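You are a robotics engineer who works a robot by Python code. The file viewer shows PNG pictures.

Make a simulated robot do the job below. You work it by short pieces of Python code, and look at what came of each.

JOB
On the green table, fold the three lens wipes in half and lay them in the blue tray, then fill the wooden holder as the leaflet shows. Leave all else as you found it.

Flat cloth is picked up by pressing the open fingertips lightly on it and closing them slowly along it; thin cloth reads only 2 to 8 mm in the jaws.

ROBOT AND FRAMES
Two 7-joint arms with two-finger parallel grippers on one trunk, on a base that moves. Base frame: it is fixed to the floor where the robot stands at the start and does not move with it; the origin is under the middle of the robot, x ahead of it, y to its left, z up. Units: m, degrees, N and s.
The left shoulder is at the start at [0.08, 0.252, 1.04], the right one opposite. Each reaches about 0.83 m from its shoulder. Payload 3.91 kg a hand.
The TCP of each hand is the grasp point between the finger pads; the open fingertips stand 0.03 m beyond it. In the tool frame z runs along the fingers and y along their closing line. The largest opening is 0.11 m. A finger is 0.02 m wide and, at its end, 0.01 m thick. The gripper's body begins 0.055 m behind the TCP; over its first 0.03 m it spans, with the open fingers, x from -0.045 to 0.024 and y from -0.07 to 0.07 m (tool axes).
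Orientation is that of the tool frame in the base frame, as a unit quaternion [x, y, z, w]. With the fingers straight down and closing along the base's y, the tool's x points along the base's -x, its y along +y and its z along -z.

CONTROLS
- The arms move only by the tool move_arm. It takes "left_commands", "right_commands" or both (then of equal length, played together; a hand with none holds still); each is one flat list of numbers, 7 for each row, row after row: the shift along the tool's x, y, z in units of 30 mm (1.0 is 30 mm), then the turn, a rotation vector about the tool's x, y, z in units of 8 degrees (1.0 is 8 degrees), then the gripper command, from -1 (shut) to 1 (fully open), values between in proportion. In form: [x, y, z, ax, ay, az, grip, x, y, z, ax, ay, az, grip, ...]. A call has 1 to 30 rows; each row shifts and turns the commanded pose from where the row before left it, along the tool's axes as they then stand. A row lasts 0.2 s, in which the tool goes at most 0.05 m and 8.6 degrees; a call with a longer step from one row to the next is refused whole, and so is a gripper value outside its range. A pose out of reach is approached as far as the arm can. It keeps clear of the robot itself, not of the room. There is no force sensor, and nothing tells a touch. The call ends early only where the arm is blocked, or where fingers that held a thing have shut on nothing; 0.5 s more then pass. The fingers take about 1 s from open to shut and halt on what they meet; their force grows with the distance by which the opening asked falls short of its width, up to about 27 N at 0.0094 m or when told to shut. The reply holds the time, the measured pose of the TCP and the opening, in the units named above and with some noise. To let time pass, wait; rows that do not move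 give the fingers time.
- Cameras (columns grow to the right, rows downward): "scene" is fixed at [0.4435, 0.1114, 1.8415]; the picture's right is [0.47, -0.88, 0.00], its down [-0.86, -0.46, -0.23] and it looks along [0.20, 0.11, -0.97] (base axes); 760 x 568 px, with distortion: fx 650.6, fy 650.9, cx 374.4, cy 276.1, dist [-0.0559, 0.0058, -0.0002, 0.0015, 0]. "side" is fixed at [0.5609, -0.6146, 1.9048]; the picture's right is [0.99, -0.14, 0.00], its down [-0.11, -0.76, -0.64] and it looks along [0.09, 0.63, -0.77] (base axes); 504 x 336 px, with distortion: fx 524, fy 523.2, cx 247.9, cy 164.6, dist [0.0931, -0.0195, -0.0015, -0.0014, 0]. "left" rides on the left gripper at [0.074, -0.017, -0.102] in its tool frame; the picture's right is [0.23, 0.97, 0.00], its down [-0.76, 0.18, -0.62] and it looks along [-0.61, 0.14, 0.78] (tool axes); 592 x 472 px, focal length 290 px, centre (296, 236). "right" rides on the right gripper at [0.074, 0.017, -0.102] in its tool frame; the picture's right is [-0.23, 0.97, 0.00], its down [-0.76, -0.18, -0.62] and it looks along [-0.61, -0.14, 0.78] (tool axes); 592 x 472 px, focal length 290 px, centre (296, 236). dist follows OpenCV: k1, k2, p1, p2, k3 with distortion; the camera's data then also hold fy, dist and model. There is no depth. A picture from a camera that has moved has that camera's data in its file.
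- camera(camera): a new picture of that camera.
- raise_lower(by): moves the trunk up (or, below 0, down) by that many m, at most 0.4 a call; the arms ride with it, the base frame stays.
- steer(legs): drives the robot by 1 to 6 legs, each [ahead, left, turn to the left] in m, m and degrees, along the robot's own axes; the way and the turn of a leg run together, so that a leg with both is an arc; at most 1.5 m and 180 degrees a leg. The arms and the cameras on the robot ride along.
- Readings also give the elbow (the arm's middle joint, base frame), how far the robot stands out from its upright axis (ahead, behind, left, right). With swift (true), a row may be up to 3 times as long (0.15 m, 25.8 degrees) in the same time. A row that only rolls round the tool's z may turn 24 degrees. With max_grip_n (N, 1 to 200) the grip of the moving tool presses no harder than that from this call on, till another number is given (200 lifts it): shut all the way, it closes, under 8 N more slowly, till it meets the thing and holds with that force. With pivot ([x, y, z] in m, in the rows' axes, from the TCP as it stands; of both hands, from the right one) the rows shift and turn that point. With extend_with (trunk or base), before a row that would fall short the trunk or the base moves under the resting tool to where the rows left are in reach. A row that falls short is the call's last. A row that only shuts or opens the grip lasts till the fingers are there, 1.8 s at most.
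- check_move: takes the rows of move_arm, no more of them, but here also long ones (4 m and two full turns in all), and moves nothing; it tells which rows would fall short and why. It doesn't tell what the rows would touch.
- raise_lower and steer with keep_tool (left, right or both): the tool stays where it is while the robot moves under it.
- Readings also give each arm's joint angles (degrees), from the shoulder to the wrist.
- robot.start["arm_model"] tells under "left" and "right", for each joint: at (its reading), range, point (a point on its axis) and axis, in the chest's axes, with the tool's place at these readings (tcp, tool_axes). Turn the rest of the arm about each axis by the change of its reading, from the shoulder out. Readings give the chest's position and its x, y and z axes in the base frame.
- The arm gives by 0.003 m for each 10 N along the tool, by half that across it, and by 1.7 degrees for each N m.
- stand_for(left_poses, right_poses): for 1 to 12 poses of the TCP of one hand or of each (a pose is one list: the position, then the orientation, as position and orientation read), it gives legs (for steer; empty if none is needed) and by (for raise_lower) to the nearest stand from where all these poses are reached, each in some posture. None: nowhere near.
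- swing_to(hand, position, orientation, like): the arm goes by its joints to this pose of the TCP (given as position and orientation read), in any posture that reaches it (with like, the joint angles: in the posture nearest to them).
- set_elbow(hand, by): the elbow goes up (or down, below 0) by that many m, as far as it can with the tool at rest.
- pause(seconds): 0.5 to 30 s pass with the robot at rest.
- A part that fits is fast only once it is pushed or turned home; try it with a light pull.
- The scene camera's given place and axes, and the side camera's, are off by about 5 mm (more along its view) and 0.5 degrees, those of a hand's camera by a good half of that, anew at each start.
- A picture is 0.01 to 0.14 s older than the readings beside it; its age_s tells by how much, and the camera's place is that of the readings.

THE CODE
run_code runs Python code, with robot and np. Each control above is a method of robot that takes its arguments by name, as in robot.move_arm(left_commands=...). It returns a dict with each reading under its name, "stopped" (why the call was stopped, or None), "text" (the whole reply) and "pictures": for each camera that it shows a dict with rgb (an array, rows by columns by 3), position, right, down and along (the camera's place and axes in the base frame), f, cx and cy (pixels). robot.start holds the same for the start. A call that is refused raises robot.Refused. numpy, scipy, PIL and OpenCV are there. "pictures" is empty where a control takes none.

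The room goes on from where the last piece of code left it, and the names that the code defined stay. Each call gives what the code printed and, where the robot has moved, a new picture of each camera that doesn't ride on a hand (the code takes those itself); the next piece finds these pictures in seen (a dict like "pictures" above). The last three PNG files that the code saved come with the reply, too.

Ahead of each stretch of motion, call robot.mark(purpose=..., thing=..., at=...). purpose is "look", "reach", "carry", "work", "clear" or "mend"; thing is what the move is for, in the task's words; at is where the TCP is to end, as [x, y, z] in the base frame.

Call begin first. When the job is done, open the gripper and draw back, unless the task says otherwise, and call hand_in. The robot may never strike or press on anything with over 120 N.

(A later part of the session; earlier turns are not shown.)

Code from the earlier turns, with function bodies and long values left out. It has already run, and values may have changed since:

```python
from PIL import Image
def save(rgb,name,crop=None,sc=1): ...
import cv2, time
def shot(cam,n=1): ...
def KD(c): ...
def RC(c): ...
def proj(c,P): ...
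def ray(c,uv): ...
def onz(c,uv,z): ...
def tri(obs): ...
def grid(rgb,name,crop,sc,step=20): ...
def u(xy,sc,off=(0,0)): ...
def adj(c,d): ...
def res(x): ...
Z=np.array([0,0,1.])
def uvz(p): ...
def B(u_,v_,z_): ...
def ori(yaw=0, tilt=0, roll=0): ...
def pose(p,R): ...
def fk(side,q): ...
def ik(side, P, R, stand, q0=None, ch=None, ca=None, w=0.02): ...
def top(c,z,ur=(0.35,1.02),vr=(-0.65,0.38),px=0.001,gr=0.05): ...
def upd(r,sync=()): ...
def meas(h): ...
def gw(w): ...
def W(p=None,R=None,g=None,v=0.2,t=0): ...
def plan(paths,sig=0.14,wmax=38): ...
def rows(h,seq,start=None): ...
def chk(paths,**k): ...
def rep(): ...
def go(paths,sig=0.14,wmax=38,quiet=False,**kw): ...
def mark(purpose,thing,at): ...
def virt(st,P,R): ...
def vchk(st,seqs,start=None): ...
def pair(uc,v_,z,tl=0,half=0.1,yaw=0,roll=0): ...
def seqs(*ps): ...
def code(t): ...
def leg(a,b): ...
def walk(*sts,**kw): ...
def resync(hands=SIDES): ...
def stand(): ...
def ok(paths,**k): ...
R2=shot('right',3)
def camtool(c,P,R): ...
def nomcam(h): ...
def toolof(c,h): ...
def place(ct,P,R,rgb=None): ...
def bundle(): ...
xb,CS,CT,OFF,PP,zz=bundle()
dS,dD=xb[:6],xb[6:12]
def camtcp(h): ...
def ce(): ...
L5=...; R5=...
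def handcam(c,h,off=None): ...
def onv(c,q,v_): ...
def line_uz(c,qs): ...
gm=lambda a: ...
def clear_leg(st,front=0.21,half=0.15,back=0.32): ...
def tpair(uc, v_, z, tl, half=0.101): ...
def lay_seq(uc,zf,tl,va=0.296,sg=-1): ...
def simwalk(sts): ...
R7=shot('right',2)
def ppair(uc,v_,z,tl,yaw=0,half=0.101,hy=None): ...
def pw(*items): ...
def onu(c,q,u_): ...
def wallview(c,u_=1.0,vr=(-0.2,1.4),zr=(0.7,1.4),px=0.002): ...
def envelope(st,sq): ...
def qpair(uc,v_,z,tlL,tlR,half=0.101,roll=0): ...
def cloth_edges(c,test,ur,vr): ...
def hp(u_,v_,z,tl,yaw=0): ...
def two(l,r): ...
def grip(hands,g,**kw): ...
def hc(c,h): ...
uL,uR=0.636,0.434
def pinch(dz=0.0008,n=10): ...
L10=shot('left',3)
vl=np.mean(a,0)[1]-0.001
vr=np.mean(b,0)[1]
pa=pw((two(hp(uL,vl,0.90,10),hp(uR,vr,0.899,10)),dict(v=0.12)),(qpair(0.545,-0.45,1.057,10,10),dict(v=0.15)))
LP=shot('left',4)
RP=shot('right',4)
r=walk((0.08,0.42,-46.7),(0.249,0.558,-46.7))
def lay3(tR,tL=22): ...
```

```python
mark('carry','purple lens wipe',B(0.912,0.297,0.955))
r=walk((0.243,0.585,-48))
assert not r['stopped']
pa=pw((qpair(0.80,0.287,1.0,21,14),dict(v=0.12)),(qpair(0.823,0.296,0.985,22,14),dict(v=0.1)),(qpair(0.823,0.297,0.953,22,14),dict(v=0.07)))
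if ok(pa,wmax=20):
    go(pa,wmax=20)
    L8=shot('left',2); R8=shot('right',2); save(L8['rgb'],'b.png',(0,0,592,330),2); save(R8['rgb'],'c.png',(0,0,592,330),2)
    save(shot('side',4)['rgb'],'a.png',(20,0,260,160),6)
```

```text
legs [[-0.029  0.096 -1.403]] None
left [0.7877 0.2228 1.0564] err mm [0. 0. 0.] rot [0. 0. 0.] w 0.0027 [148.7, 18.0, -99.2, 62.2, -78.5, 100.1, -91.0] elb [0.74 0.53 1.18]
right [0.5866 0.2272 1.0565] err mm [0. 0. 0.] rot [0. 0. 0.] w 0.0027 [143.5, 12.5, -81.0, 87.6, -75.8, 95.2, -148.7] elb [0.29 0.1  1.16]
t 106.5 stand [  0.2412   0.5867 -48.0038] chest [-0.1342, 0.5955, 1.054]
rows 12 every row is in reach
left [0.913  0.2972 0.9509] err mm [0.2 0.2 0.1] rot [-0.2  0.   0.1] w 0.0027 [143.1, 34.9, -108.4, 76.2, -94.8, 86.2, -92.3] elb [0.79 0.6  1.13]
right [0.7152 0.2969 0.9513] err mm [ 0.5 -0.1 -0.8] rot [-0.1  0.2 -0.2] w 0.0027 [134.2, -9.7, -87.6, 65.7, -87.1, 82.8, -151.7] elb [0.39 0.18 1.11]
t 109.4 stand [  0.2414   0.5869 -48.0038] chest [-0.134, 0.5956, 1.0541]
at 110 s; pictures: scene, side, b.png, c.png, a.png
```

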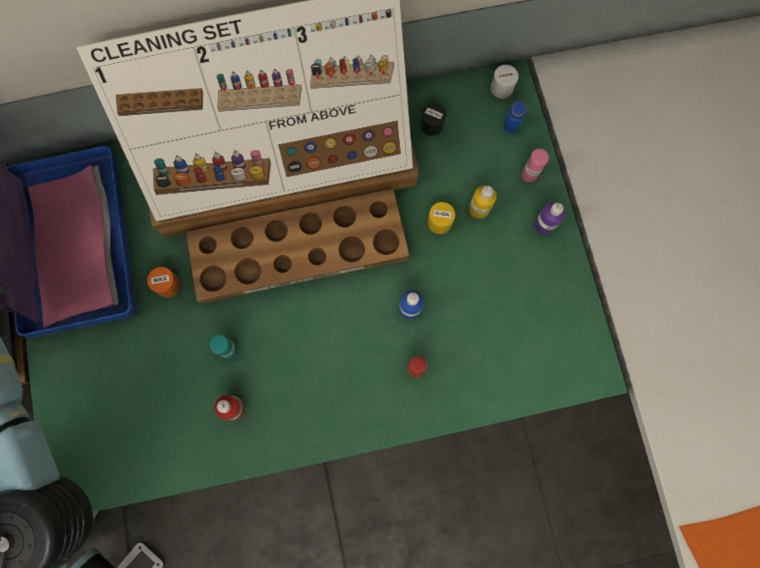

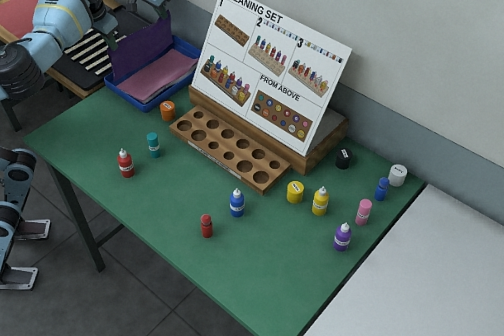

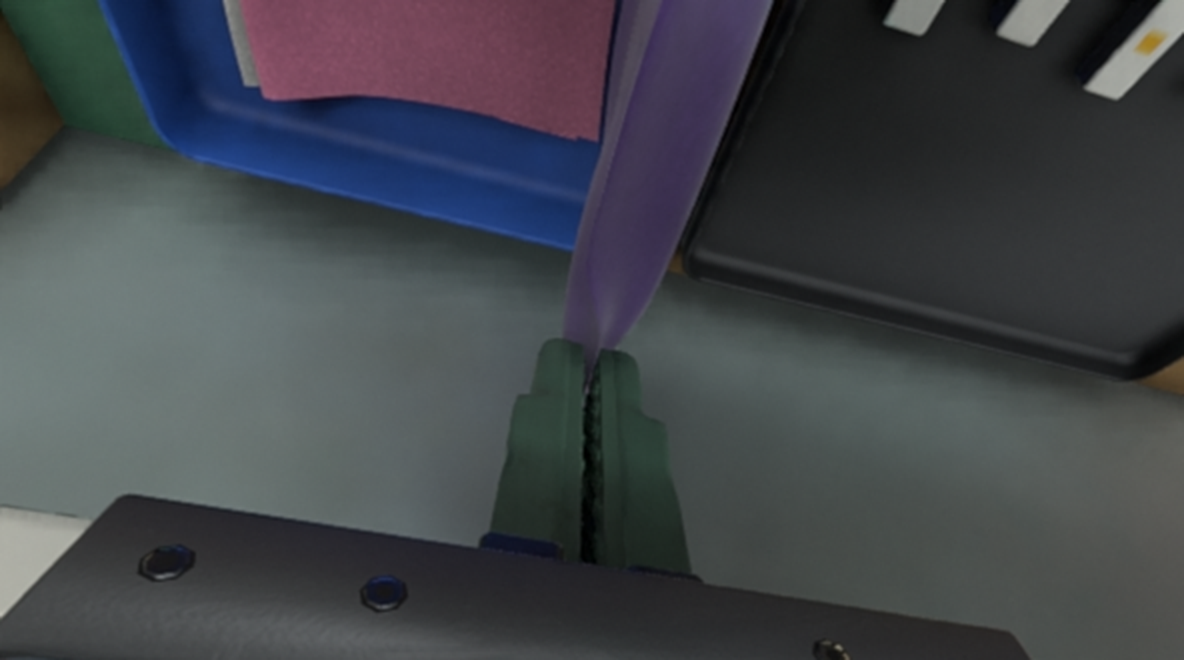

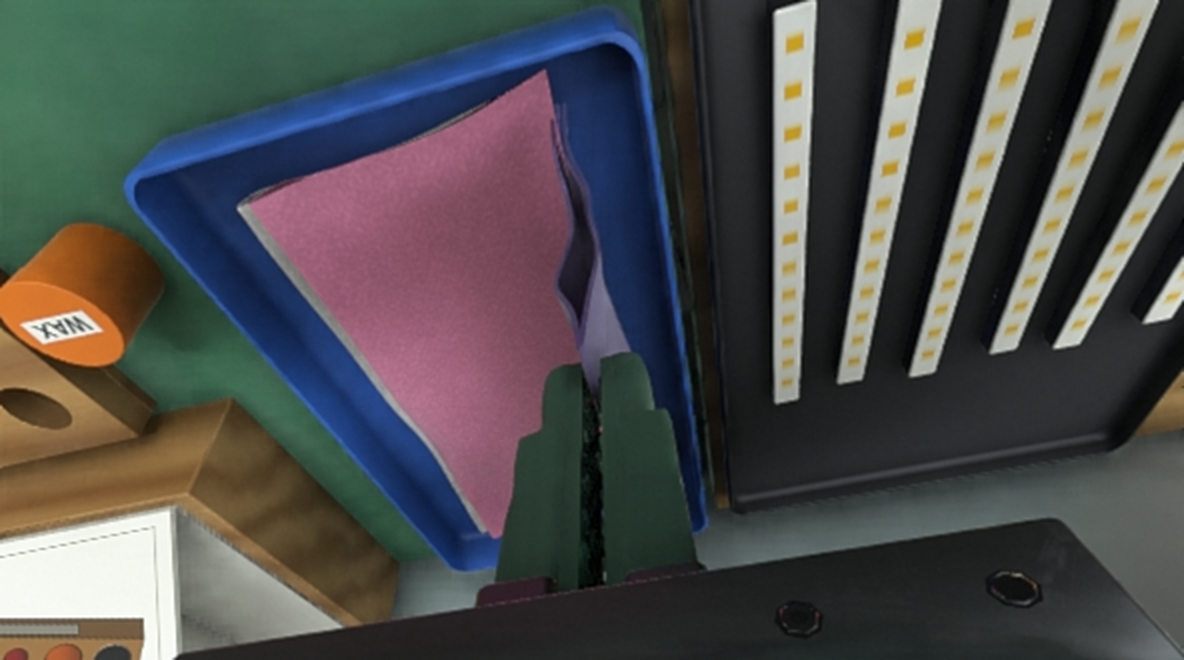

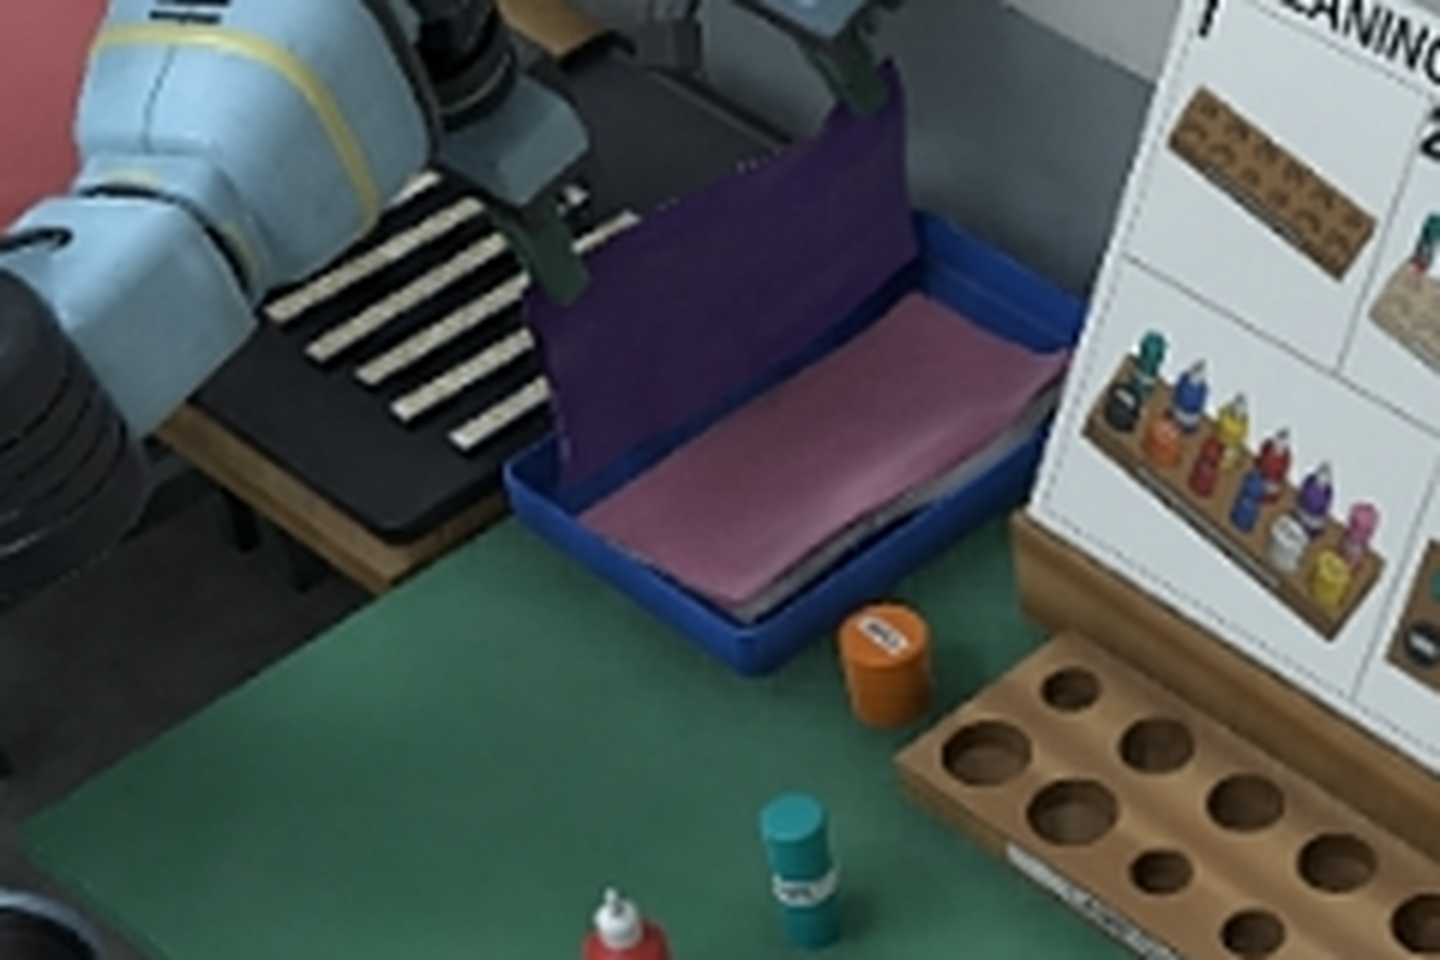

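```python
pa=pw((qpair(0.824,0.300,0.935,22,14),dict(v=0.05)),(qpair(0.824,0.292,0.923,21,13),dict(v=0.05)),(qpair(0.824,0.269,0.903,20,11),dict(v=0.07)),(qpair(0.824,0.201,0.845,19,10),dict(v=0.08)),(qpair(0.824,0.191,0.837,19,10),dict(v=0.05)))
if ok(pa,wmax=20):
    mark('carry','purple lens wipe',pa['left'][-1]['p']); go(pa,wmax=20)
    L8=shot('left',2); R8=shot('right',2); save(L8['rgb'],'b.png',(0,0,592,330),2); save(R8['rgb'],'c.png',(0,0,592,330),2)
    save(shot('side',4)['rgb'],'a.png',(20,0,260,160),6)
```

```text
rows 15 every row is in reach
left [0.9151 0.1914 0.8357] err mm [-0.1  0.4  0.3] rot [-0.2 -0.2  0.2] w 0.0027 [126.0, 11.6, -106.9, 38.1, -94.2, 77.0, -103.4] elb [0.74 0.48 1.05]
right [0.7182 0.1905 0.8366] err mm [ 0.4 -0.5  0.1] rot [ 0.3  0.1 -0.1] w 0.0027 [122.9, -6.3, -93.4, 52.9, -90.1, 77.3, -168.4] elb [0.38 0.16 1.04]
t 113.4 stand [  0.2414   0.5869 -48.0038] chest [-0.1341, 0.5957, 1.0541]
at 113 s; pictures: scene, side, b.png, c.png, a.png
```

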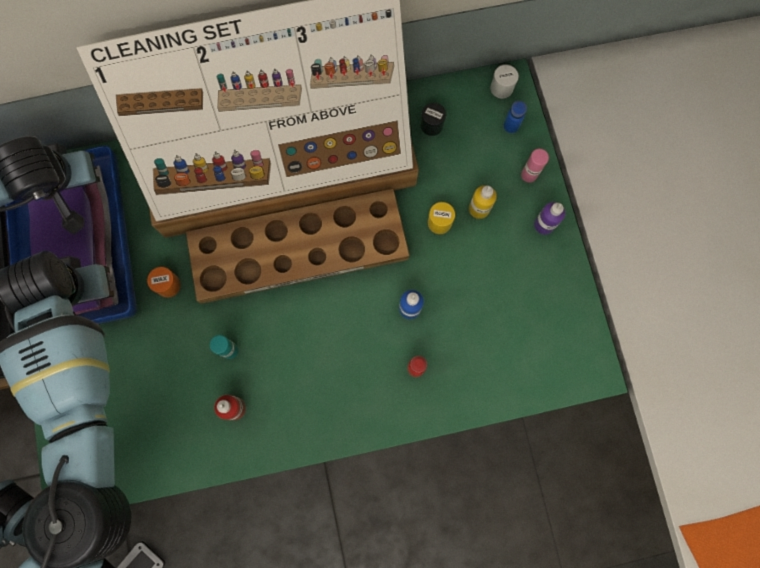

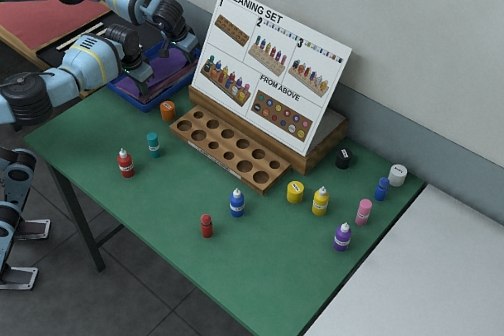

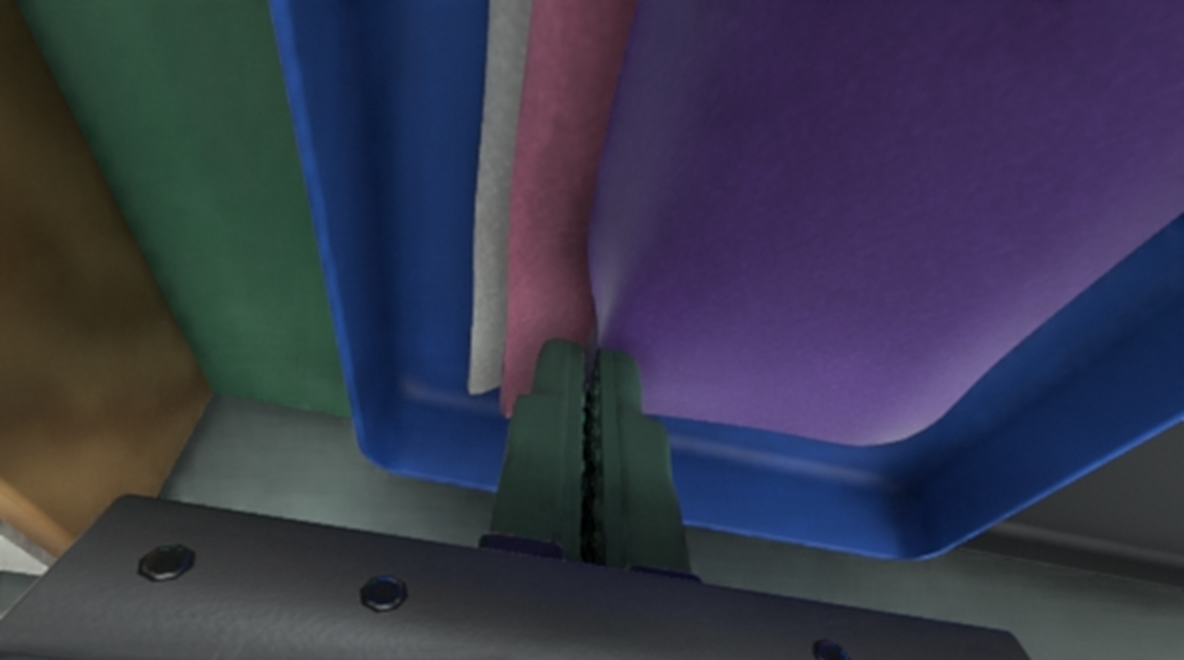

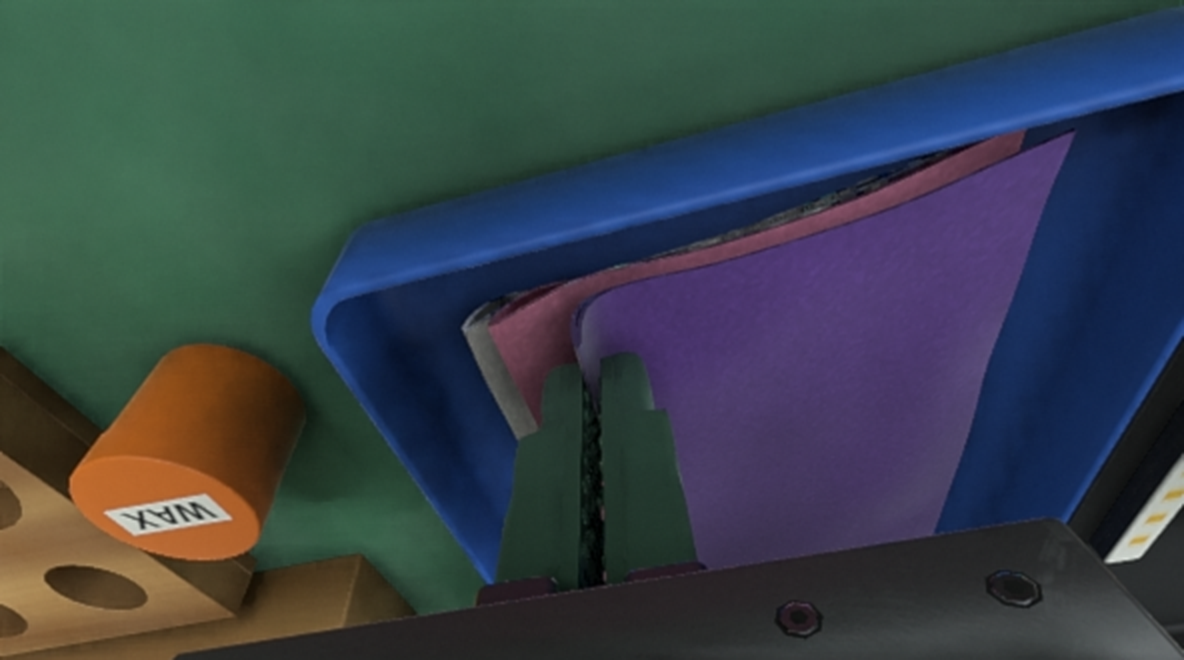

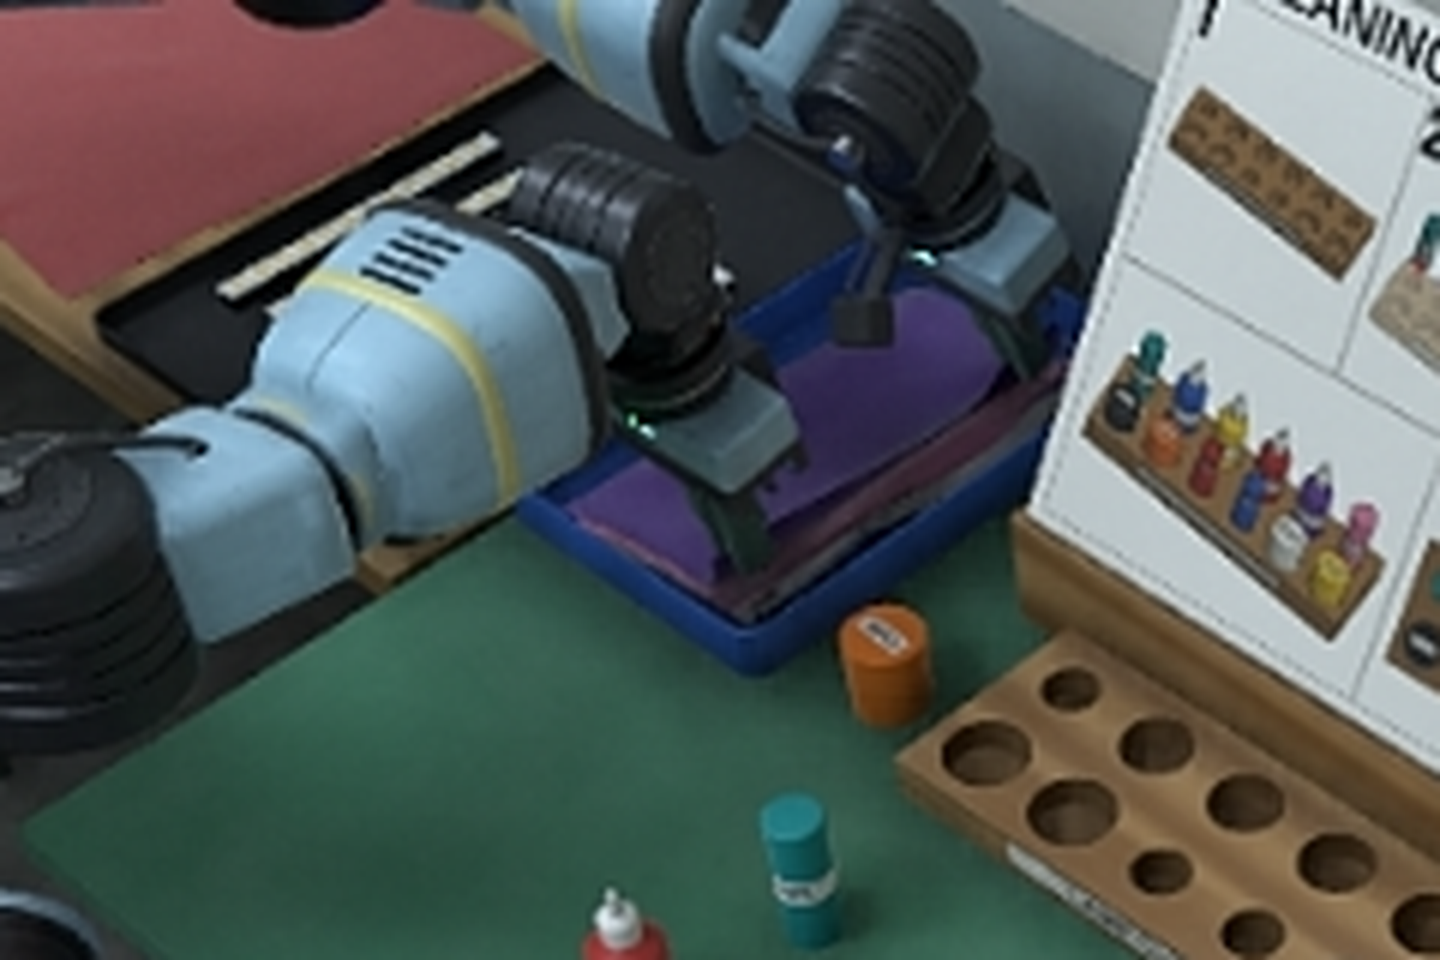

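```python
L8=shot('left',8); D8=shot('side',10); S8=shot('scene',8)
save(gm(L8['rgb']),'a.png',(330,60,592,300),5)
save(gm(D8['rgb']),'b.png',(100,25,210,115),12)
Image.fromarray(np.hstack([top(dict(c,rgb=gm(c['rgb'])),0.796,ur=(0.66,1.0),vr=(0.12,0.34),px=0.0004) for c in (hc(L8,'left'),hc(R8,'right'),adj(S8,dS))])).save('c.png')
```

```text
at 113 s; pictures: a.png, b.png, c.png
```

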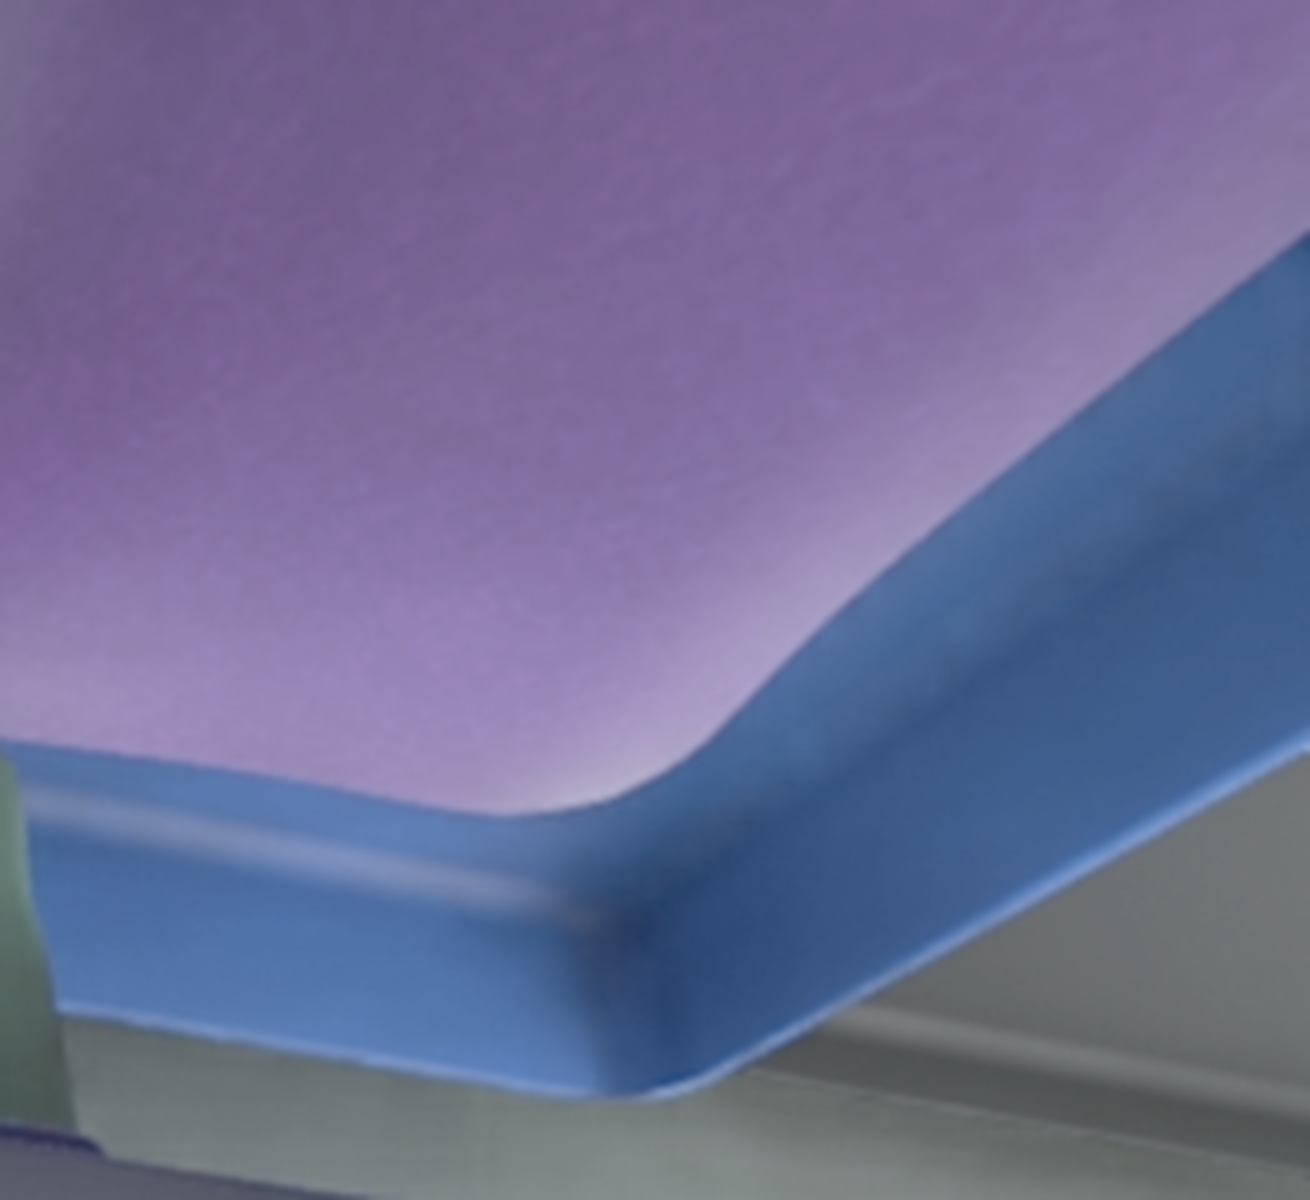

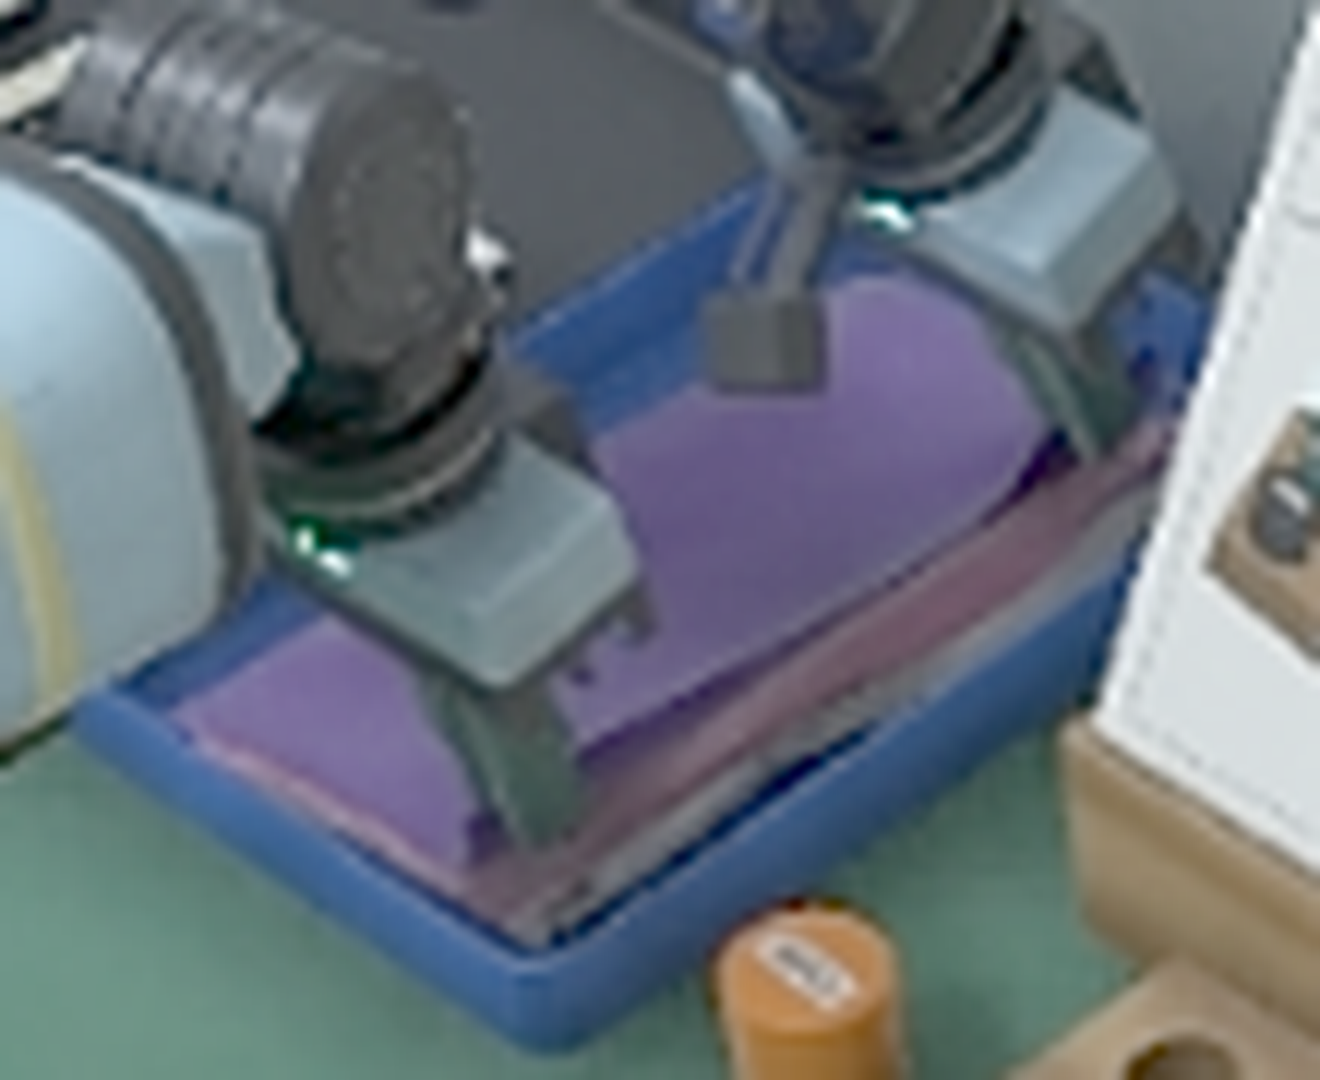

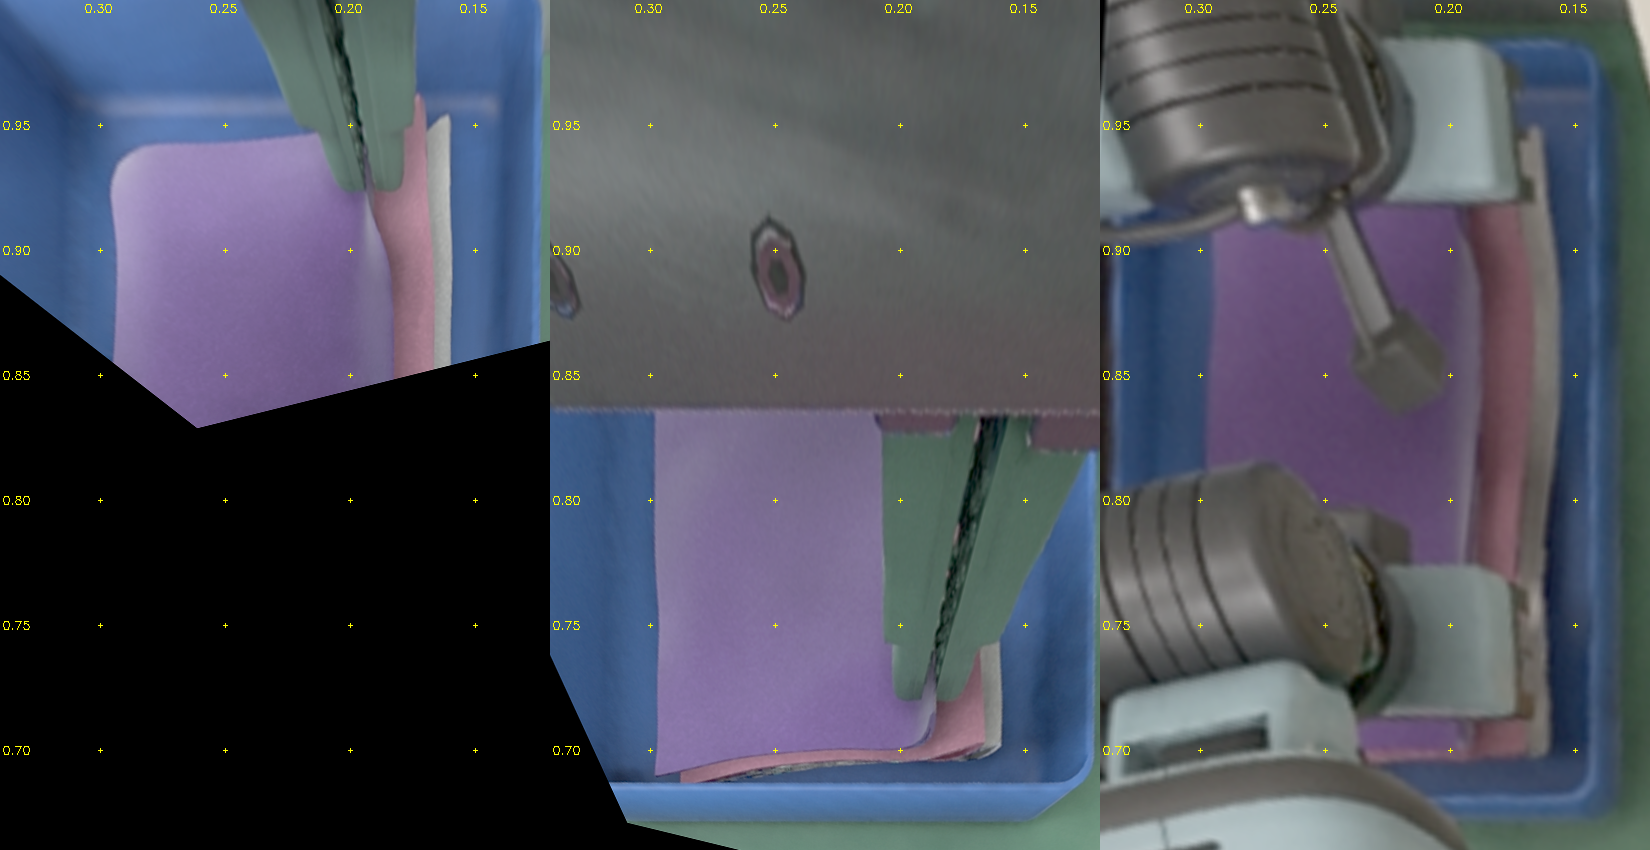

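```python
pa=pw((qpair(0.824,0.179,0.839,20,10),dict(v=0.03)))
if ok(pa,wmax=20):
    mark('carry','purple lens wipe',pa['left'][-1]['p']); go(pa,wmax=20,sig=0.1)
    L8=shot('left',3); R8=shot('right',2); save(gm(L8['rgb']),'b.png',(0,0,592,330),2); save(gm(R8['rgb']),'c.png',(0,0,592,330),2)
```

```text
rows 5 every row is in reach
left [0.9146 0.1799 0.8371] err mm [-0.1  0.9 -0.1] rot [0.2 0.  0.2] w 0.0027 [125.1, 7.4, -106.7, 30.7, -94.2, 77.1, -106.4] elb [0.72 0.46 1.04]
right [0.718  0.1789 0.8387] err mm [ 0.2 -0.1  0.2] rot [ 0.3  0.1 -0.1] w 0.0027 [123.0, -6.0, -93.1, 51.4, -89.8, 77.6, -170.3] elb [0.38 0.16 1.04]
t 114.7 stand [  0.2414   0.587  -48.0038] chest [-0.1341, 0.5958, 1.0541]
at 115 s; pictures: scene, side, b.png, c.png
```

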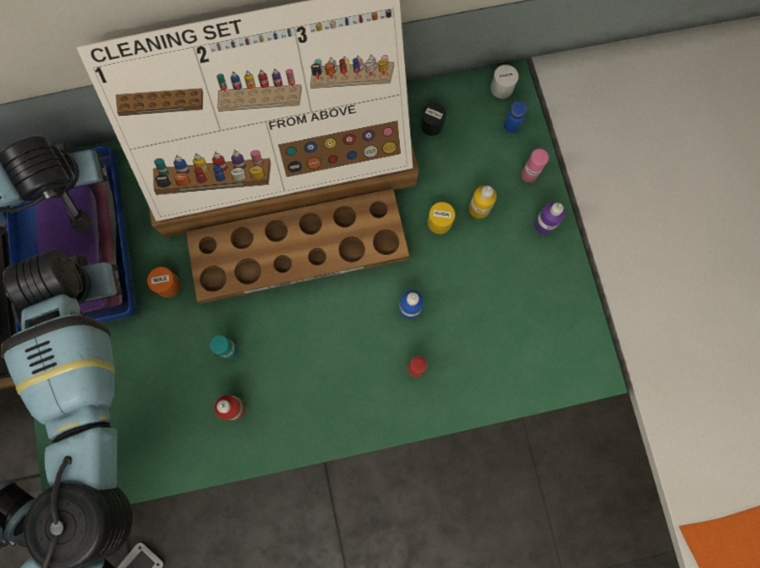

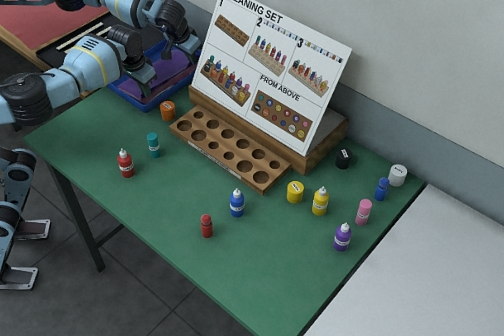

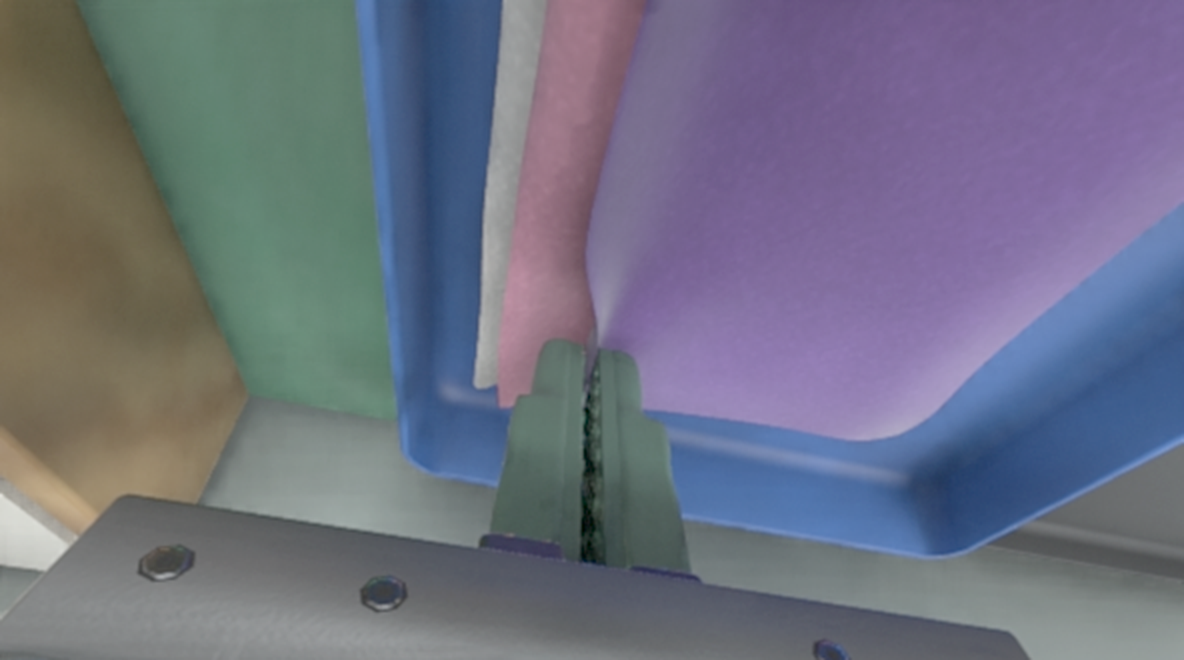

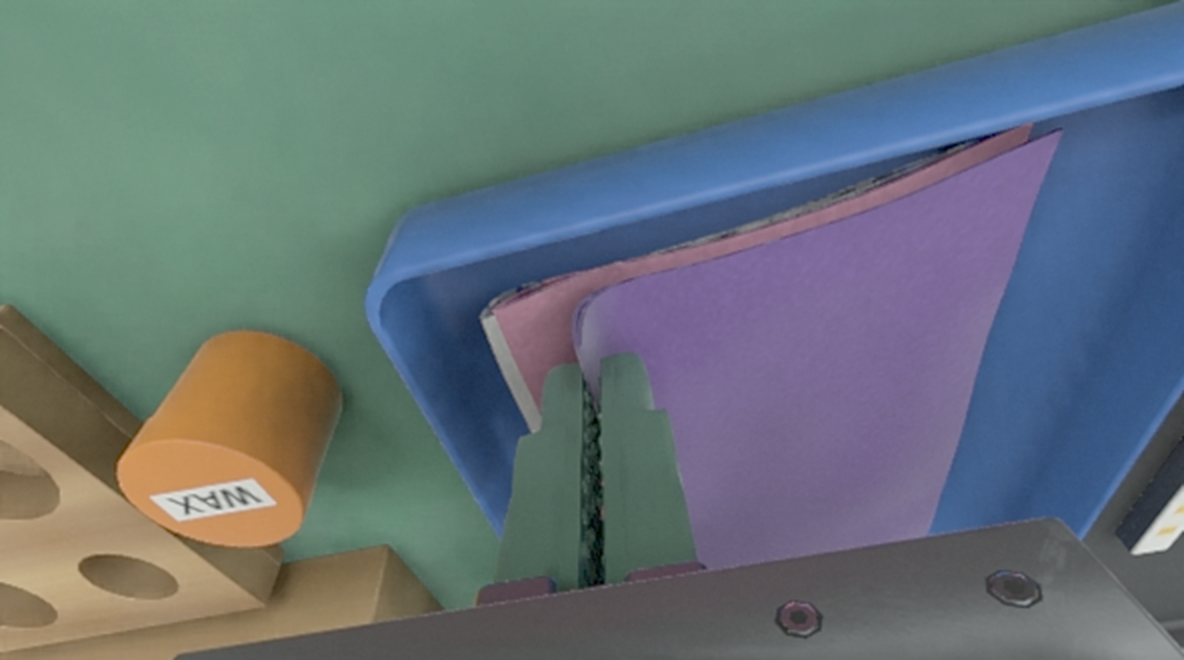

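```python
ZT=0.7825; ZH=0.8076
from scipy.ndimage import gaussian_filter
def fproj(c,P):
    Q=(np.asarray(P)-np.array(c['position']))@np.array([c['right'],c['down'],c['along']]).T
    x_,y_=Q[:,0]/Q[:,2],Q[:,1]/Q[:,2]
    if 'dist' in c:
        D=c['dist']; r2=x_*x_+y_*y_; k=1+D[0]*r2+D[1]*r2*r2
        x_,y_=x_*k+2*D[2]*x_*y_+D[3]*(r2+2*x_*x_),y_*k+D[2]*(r2+2*y_*y_)+2*D[3]*x_*y_
    return np.c_[x_*c['f']+c['cx'],y_*c.get('fy',c['f'])+c['cy']]
def sideview(c,ctr,zr=(-0.02,0.125),w=0.035,px=0.00025):
    d=ctr-np.array(c['position']); d[2]=0; d/=np.linalg.norm(d); t=np.cross(d,Z)
    zs=np.arange(zr[1],zr[0],-px); xs=np.arange(-w,w,px); ZZ,XX=np.meshgrid(zs,xs,indexing='ij')
    q=fproj(c,ctr+ZZ.reshape(-1,1)*Z+XX.reshape(-1,1)*t)
    im=cv2.remap(gm(c['rgb']),q[:,0].reshape(ZZ.shape).astype('f4'),q[:,1].reshape(ZZ.shape).astype('f4'),cv2.INTER_CUBIC)
    for a in np.arange(0,zr[1],0.01):
        y=int((zr[1]-a)/px); cv2.line(im,(0,y),(6,y),(255,255,0),1); cv2.putText(im,'%d'%round(a*1000),(8,y+4),0,0.35,(255,255,0),1)
        for b in(-0.02,-0.01,0,0.01,0.02): cv2.circle(im,(int((b+w)/px),y),1,(0,255,255),-1)
    return im
POS={k:uvz(PP[k])[:2] for k in('white','black','yjar','pinktube','bvial','rvial','teal','ybot','pbot','bbot','rbot','orange')}
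cLP=hc(LP,'left'); cRP=hc(RP,'right'); cL10=hc(L10,'left')
r1=[sideview(c,B(*POS[k],ZT)) for c,k in((cL10,'pbot'),(cL10,'ybot'),(cL10,'pinktube'),(cLP,'bvial'),(cLP,'white'))]
r2=[sideview(c,B(*POS[k],ZT)) for c,k in((hc(R8,'right'),'orange'),(hc(R7,'right'),'teal'),(hc(R5,'right'),'bbot'),(hc(R2,'right'),'rvial'),(hc(L5,'left'),'yjar'))]
Image.fromarray(np.vstack([np.hstack(r1),np.hstack(r2)])).save('a.png')
save(L10['rgb'],'b.png',(0,0,592,330),2)
```

```text
at 115 s; pictures: a.png, b.png
```

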